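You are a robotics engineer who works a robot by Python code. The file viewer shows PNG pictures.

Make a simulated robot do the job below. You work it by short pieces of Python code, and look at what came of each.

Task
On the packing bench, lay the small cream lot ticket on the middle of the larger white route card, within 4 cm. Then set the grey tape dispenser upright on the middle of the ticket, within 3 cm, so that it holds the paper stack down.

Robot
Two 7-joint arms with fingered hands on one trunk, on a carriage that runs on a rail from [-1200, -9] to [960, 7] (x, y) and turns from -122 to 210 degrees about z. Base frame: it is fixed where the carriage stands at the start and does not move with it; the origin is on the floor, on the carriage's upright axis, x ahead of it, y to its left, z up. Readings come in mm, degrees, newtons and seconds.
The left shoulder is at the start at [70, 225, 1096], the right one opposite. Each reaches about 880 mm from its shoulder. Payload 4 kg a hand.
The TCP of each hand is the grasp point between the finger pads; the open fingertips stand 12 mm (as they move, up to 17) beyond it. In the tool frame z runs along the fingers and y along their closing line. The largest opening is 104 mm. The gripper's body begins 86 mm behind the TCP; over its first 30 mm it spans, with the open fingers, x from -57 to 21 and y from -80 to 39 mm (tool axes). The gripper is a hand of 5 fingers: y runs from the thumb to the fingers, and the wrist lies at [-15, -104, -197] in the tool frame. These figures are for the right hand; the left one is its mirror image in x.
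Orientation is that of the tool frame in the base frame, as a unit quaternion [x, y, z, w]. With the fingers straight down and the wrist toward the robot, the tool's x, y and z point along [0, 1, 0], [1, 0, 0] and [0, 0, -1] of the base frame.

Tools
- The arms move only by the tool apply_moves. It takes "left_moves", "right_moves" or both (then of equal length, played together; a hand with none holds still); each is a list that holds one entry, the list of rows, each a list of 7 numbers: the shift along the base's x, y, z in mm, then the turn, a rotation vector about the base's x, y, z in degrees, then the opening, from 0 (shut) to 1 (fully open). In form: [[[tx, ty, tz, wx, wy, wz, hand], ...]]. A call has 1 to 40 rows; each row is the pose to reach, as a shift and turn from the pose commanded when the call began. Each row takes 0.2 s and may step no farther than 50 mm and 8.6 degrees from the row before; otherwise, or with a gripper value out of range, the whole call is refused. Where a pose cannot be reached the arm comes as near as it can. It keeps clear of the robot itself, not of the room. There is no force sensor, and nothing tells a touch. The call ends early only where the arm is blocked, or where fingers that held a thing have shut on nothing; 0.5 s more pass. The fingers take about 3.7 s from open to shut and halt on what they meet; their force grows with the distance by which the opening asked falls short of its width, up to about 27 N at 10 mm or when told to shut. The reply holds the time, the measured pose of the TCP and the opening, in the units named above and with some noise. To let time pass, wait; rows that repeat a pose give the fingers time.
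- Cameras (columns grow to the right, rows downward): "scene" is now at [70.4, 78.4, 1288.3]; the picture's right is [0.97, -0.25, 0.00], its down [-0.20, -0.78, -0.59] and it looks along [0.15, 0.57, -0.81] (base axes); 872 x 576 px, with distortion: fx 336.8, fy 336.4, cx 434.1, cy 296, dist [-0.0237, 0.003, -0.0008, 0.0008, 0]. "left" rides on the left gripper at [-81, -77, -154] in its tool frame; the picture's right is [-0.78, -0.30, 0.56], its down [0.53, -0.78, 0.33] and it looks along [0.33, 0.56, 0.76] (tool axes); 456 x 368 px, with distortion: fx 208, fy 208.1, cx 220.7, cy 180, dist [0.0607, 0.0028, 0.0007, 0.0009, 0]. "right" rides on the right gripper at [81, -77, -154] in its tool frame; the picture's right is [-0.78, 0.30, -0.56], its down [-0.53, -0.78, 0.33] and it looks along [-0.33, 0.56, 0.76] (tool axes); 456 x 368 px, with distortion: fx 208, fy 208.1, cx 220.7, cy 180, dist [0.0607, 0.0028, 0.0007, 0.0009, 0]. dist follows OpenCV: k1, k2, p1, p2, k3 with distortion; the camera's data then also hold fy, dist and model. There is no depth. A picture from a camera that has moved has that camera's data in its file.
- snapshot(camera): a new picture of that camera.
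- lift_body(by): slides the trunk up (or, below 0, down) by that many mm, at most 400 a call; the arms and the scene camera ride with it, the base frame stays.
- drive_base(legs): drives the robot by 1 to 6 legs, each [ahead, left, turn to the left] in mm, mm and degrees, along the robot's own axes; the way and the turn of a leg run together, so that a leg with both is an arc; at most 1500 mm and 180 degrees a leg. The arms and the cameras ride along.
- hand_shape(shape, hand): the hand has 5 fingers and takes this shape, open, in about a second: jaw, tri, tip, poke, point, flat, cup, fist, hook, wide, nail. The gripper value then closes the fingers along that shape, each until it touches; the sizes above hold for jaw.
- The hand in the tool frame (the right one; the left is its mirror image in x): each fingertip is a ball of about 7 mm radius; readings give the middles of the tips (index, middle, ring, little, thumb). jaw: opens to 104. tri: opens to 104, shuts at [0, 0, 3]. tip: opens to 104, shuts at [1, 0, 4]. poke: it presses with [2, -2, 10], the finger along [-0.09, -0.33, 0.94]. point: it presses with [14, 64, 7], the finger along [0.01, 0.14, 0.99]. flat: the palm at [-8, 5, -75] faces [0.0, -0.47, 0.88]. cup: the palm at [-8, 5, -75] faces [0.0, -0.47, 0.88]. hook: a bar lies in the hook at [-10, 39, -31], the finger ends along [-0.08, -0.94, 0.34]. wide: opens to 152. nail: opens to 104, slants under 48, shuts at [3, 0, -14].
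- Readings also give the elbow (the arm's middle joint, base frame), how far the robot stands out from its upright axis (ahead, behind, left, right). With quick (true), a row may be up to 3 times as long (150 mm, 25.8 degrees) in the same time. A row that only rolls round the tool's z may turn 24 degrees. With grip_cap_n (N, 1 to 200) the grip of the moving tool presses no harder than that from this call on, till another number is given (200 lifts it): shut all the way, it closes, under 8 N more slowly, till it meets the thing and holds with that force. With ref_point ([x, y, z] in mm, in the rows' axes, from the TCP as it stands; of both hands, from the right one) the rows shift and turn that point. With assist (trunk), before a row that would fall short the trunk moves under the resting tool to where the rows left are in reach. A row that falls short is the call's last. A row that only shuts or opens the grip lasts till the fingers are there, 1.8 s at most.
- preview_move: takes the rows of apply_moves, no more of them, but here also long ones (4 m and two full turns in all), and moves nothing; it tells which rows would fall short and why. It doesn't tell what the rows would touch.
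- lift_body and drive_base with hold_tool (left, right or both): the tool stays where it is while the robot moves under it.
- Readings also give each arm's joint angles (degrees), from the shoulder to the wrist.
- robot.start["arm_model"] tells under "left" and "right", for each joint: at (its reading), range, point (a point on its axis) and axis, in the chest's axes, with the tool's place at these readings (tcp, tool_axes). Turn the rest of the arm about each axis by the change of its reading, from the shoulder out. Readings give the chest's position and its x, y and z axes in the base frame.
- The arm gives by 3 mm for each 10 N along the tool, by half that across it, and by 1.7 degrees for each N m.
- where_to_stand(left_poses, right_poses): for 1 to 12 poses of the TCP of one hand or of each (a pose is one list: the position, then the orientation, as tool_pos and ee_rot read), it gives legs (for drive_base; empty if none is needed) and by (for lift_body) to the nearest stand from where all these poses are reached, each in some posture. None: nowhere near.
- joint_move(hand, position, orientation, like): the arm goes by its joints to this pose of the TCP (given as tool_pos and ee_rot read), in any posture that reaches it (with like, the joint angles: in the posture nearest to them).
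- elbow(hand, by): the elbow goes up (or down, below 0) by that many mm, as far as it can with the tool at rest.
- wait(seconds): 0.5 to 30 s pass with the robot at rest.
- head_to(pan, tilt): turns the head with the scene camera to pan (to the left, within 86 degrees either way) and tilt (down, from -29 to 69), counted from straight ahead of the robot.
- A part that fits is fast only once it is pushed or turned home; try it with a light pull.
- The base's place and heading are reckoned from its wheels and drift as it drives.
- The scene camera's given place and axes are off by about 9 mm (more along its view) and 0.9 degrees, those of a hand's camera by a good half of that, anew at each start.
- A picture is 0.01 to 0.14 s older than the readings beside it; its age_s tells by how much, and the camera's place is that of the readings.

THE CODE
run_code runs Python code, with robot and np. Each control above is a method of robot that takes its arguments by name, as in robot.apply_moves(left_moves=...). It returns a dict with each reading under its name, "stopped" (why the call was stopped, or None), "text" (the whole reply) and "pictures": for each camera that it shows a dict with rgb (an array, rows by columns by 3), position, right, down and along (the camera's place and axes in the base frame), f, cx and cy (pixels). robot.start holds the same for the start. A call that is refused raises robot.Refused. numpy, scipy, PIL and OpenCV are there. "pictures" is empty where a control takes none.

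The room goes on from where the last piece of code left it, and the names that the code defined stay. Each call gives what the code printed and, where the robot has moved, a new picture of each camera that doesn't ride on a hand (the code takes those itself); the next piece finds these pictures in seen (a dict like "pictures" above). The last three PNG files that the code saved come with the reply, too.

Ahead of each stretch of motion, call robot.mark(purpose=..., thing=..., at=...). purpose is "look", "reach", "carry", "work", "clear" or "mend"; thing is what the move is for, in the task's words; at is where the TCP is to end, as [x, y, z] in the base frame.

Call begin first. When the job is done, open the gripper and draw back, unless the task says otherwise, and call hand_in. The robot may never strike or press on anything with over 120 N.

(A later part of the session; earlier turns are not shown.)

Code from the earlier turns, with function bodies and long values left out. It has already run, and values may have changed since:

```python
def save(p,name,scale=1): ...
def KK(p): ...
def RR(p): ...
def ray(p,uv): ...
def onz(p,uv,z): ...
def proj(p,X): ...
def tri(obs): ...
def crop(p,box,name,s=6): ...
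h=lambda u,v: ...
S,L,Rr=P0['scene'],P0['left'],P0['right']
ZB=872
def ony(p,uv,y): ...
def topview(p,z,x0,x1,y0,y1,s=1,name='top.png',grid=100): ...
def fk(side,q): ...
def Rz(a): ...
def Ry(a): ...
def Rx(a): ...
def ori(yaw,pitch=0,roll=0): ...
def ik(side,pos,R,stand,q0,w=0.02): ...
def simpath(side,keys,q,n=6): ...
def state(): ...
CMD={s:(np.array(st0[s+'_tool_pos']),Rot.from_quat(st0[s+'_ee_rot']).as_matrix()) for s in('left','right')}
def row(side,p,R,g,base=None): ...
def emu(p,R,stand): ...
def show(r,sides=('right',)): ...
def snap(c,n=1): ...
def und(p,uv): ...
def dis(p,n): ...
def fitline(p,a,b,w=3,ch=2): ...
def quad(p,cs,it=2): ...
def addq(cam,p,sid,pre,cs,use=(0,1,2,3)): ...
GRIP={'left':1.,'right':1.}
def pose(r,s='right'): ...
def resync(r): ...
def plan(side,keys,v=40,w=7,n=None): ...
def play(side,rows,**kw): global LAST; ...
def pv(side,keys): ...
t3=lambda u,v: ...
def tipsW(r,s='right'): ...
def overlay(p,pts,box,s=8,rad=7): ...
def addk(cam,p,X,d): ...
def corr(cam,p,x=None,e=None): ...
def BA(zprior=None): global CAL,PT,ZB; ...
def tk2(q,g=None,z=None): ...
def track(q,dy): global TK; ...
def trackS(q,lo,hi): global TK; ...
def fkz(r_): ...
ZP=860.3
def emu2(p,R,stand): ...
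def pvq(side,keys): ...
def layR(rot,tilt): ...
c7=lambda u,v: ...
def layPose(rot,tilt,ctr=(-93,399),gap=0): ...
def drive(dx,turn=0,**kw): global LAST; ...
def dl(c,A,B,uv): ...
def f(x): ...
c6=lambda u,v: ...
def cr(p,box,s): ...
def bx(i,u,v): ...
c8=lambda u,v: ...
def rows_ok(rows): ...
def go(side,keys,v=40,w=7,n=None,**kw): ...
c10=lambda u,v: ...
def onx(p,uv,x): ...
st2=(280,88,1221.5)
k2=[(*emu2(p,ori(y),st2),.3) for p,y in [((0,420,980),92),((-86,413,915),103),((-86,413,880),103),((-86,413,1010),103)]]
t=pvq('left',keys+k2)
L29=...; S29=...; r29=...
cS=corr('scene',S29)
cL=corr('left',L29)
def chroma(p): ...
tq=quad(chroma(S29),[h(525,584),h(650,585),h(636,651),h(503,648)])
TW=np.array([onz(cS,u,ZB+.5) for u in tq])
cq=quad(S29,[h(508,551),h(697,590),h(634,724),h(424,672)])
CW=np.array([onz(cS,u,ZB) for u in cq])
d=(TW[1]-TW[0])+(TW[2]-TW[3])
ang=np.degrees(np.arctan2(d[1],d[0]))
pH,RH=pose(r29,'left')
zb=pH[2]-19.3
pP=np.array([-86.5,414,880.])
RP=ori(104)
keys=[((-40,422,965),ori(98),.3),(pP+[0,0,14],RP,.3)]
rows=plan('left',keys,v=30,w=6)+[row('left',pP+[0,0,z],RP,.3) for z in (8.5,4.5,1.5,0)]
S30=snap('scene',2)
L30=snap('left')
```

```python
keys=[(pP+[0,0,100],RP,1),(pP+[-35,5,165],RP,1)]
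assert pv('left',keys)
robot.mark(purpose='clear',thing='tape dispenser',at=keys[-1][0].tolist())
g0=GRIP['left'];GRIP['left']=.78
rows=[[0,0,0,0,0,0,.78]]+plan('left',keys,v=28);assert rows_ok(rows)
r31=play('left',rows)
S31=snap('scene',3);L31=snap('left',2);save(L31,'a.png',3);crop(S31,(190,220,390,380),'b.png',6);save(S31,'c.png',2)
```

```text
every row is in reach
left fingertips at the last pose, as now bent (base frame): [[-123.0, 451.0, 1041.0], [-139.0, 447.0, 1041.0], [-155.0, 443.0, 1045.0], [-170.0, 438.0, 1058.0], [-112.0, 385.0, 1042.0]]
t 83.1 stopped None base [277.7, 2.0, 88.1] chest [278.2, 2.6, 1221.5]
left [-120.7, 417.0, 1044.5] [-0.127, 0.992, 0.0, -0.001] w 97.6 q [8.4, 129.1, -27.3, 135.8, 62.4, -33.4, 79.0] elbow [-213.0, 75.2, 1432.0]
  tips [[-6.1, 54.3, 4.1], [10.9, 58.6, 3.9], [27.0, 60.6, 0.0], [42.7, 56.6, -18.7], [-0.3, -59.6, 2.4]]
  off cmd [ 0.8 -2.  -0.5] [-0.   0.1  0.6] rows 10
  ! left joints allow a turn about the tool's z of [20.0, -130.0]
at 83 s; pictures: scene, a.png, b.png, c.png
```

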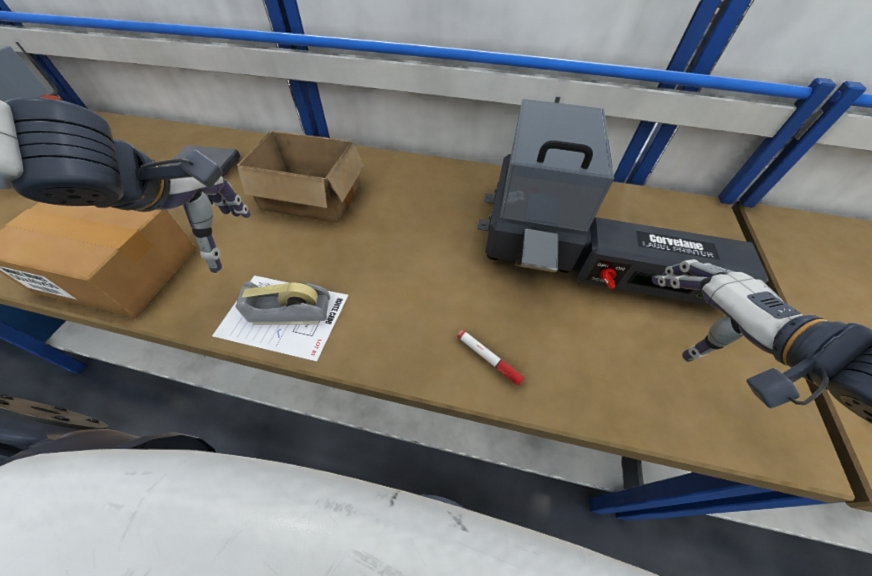

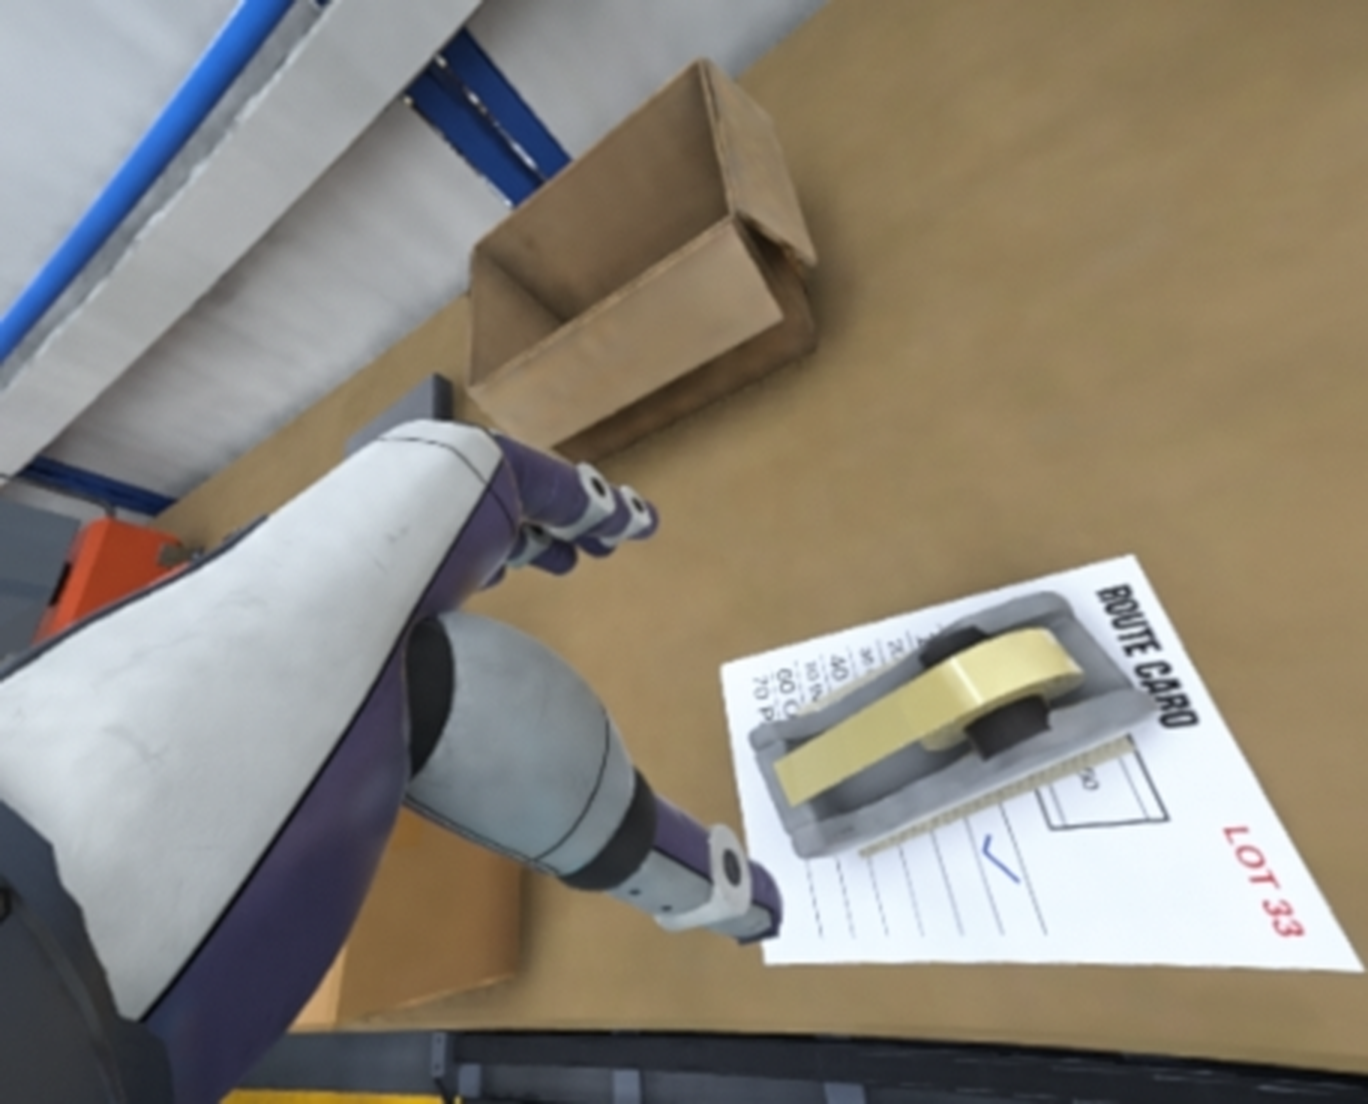

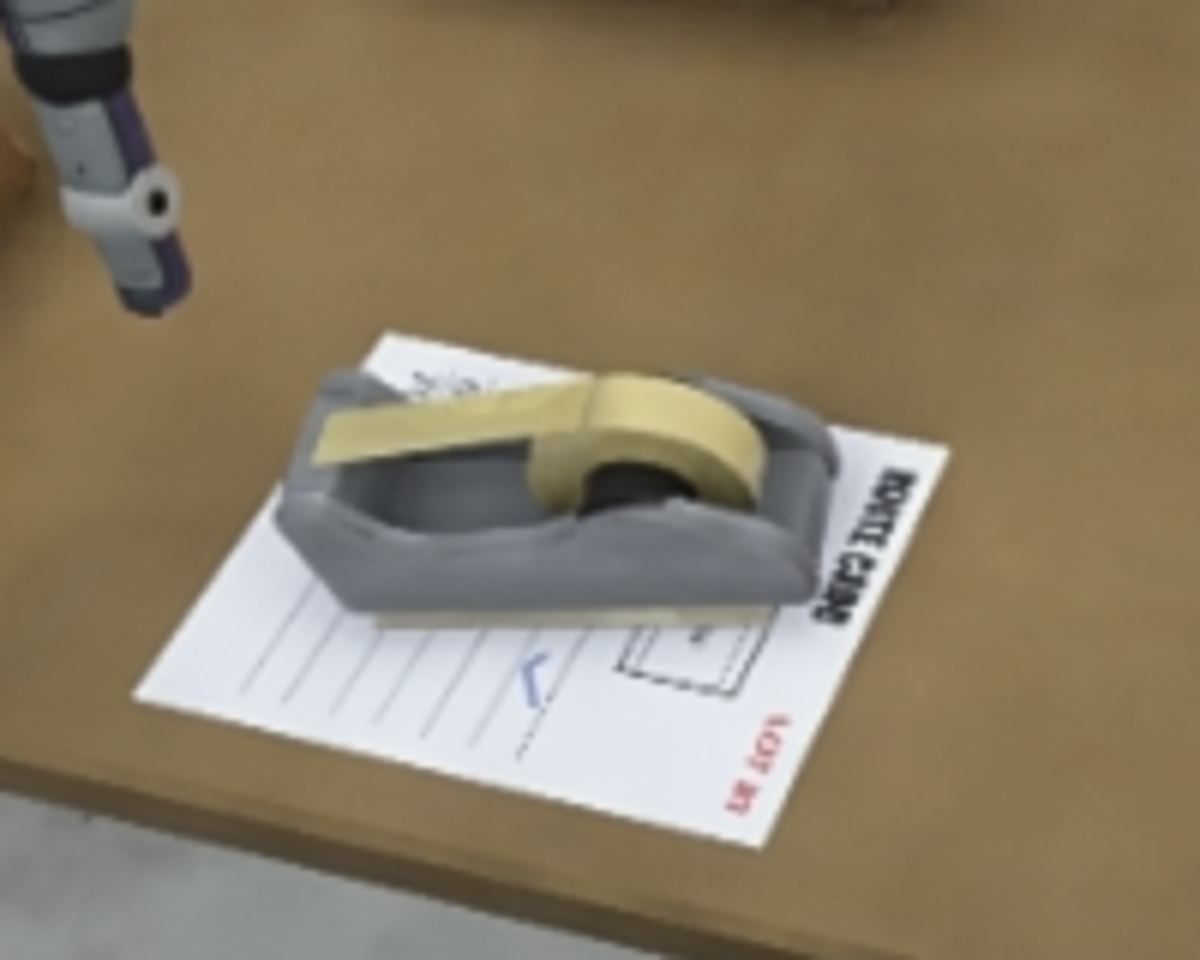

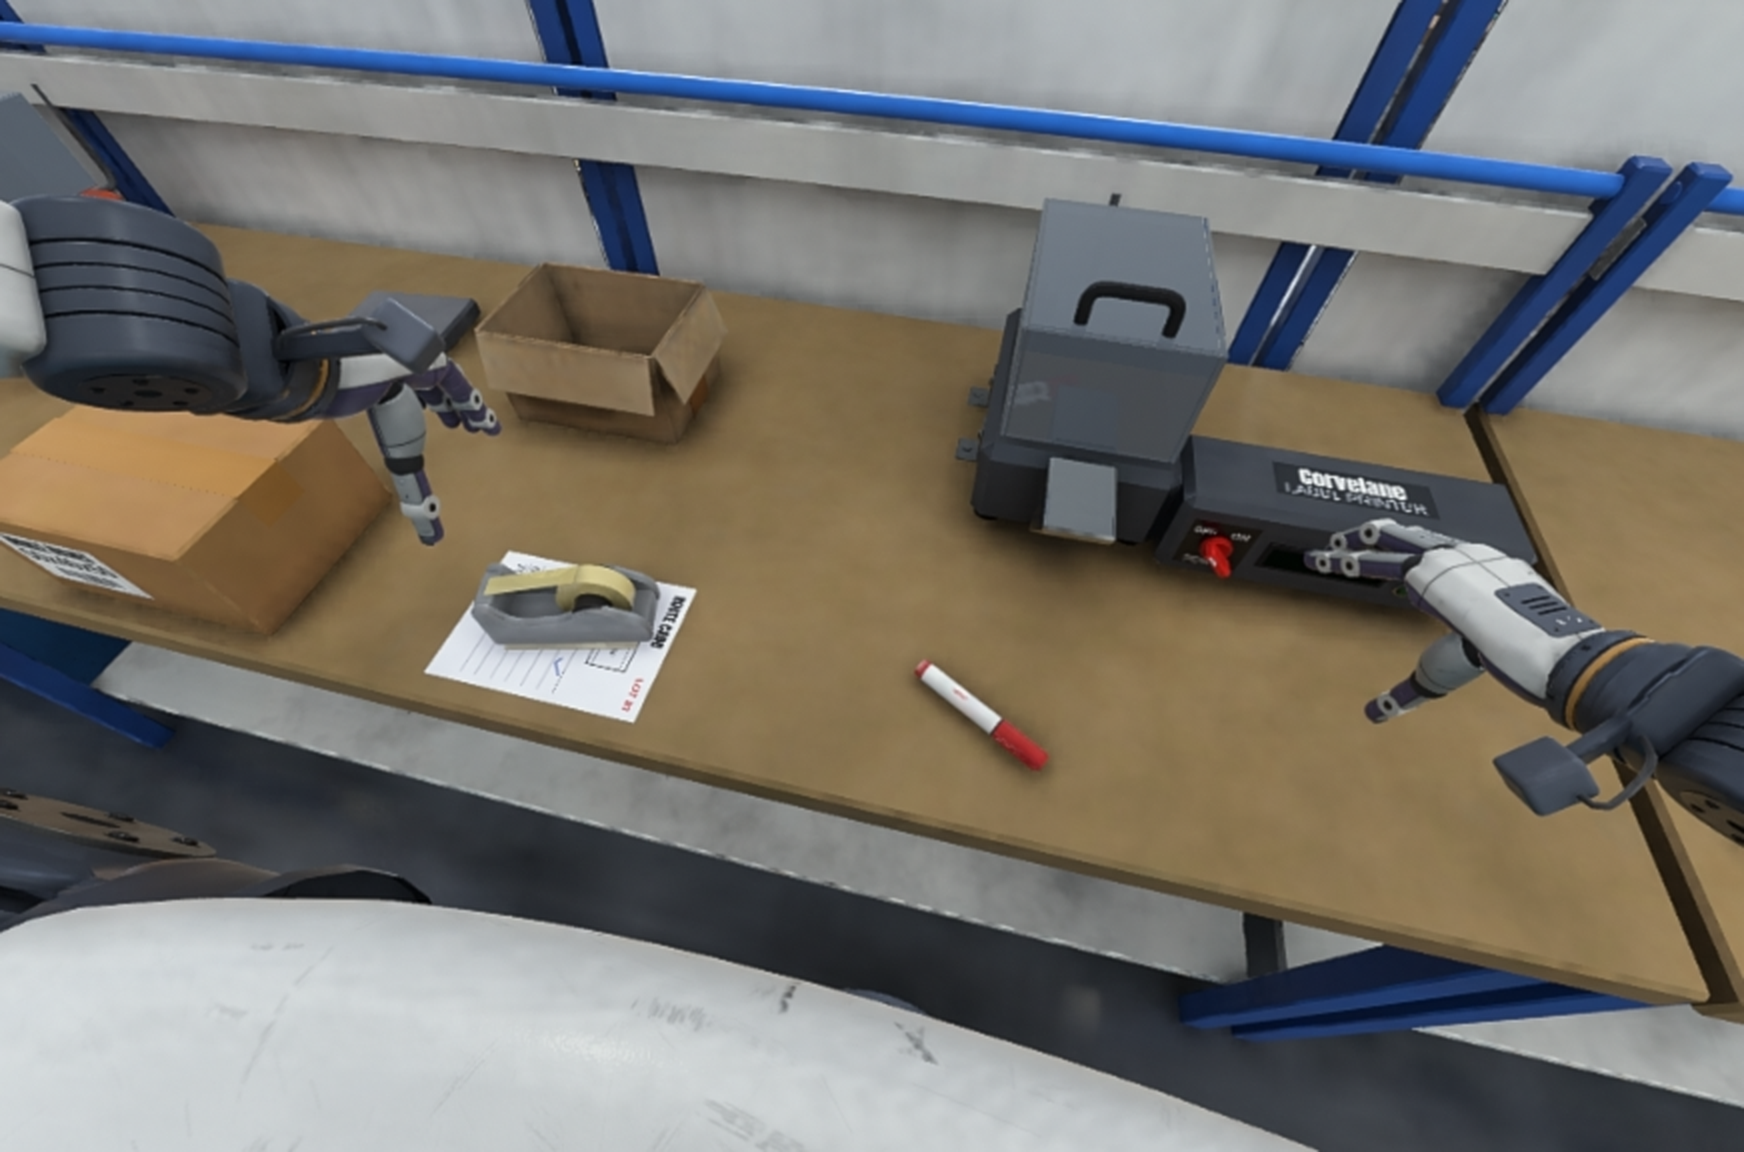

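```python
S32=snap('scene',3);cS=corr('scene',S32);cb=lambda u,v:(190+(u+.5)/6-.5,220+(v+.5)/6-.5)
print('changed px since last picture',(np.abs(S32['rgb'].astype(int)-S31['rgb'])[275:365,205:355].max(2)>40).sum())
a,b=[onz(cS,cb(*u),ZB+1) for u in [(373,630),(770,624)]];e=(b-a)/np.linalg.norm(b-a);n=np.array([-e[1],e[0],0]);tc=(a+b)/2+37.5*n
a2,b2=[onz(cS,cb(*u),ZB+1) for u in [(347,610),(813,602)]];dc=(a2+b2)/2+27.5*n
cc=(onz(cS,cb(388,331),ZB)+onz(cS,cb(762,849),ZB))/2
print('card',cc,'ticket',tc,'dispenser',dc,'ticket-card',np.linalg.norm((tc-cc)[:2]),'disp-ticket',np.linalg.norm((dc-tc)[:2]))
c0=corr('scene',S)
for nme,u0,u1,z in [('pen a',(957,503),(921,667),871),('pen b',(1121,534),(1041,763),871),('open box',(550,400),(676,444),ZB),('carton',(188,580),(393,497),ZB)]: print(nme,onz(c0,h(*u0),z),onz(cS,h(*u1),z))
```

```text
changed px since last picture 0
card [-91.1 399.  861.7] ticket [-85.3 415.6 862.7] dispenser [-83.8 413.6 862.7] ticket-card 17.556764481279245 disp-ticket 2.4980879029852687
pen a [246.8 434.3 871. ] [248.4 435.  871. ]
pen b [365.2 370.2 871. ] [363.1 369.2 871. ]
open box [-90.8 667.5 861.7] [-90.9 665.9 861.7]
carton [-366.5  509.1  861.7] [-364.6  509.9  861.7]
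at 85 s; pictures: none, as the robot has not moved
```

Request:
hand_in()

```text
Handed in.
```

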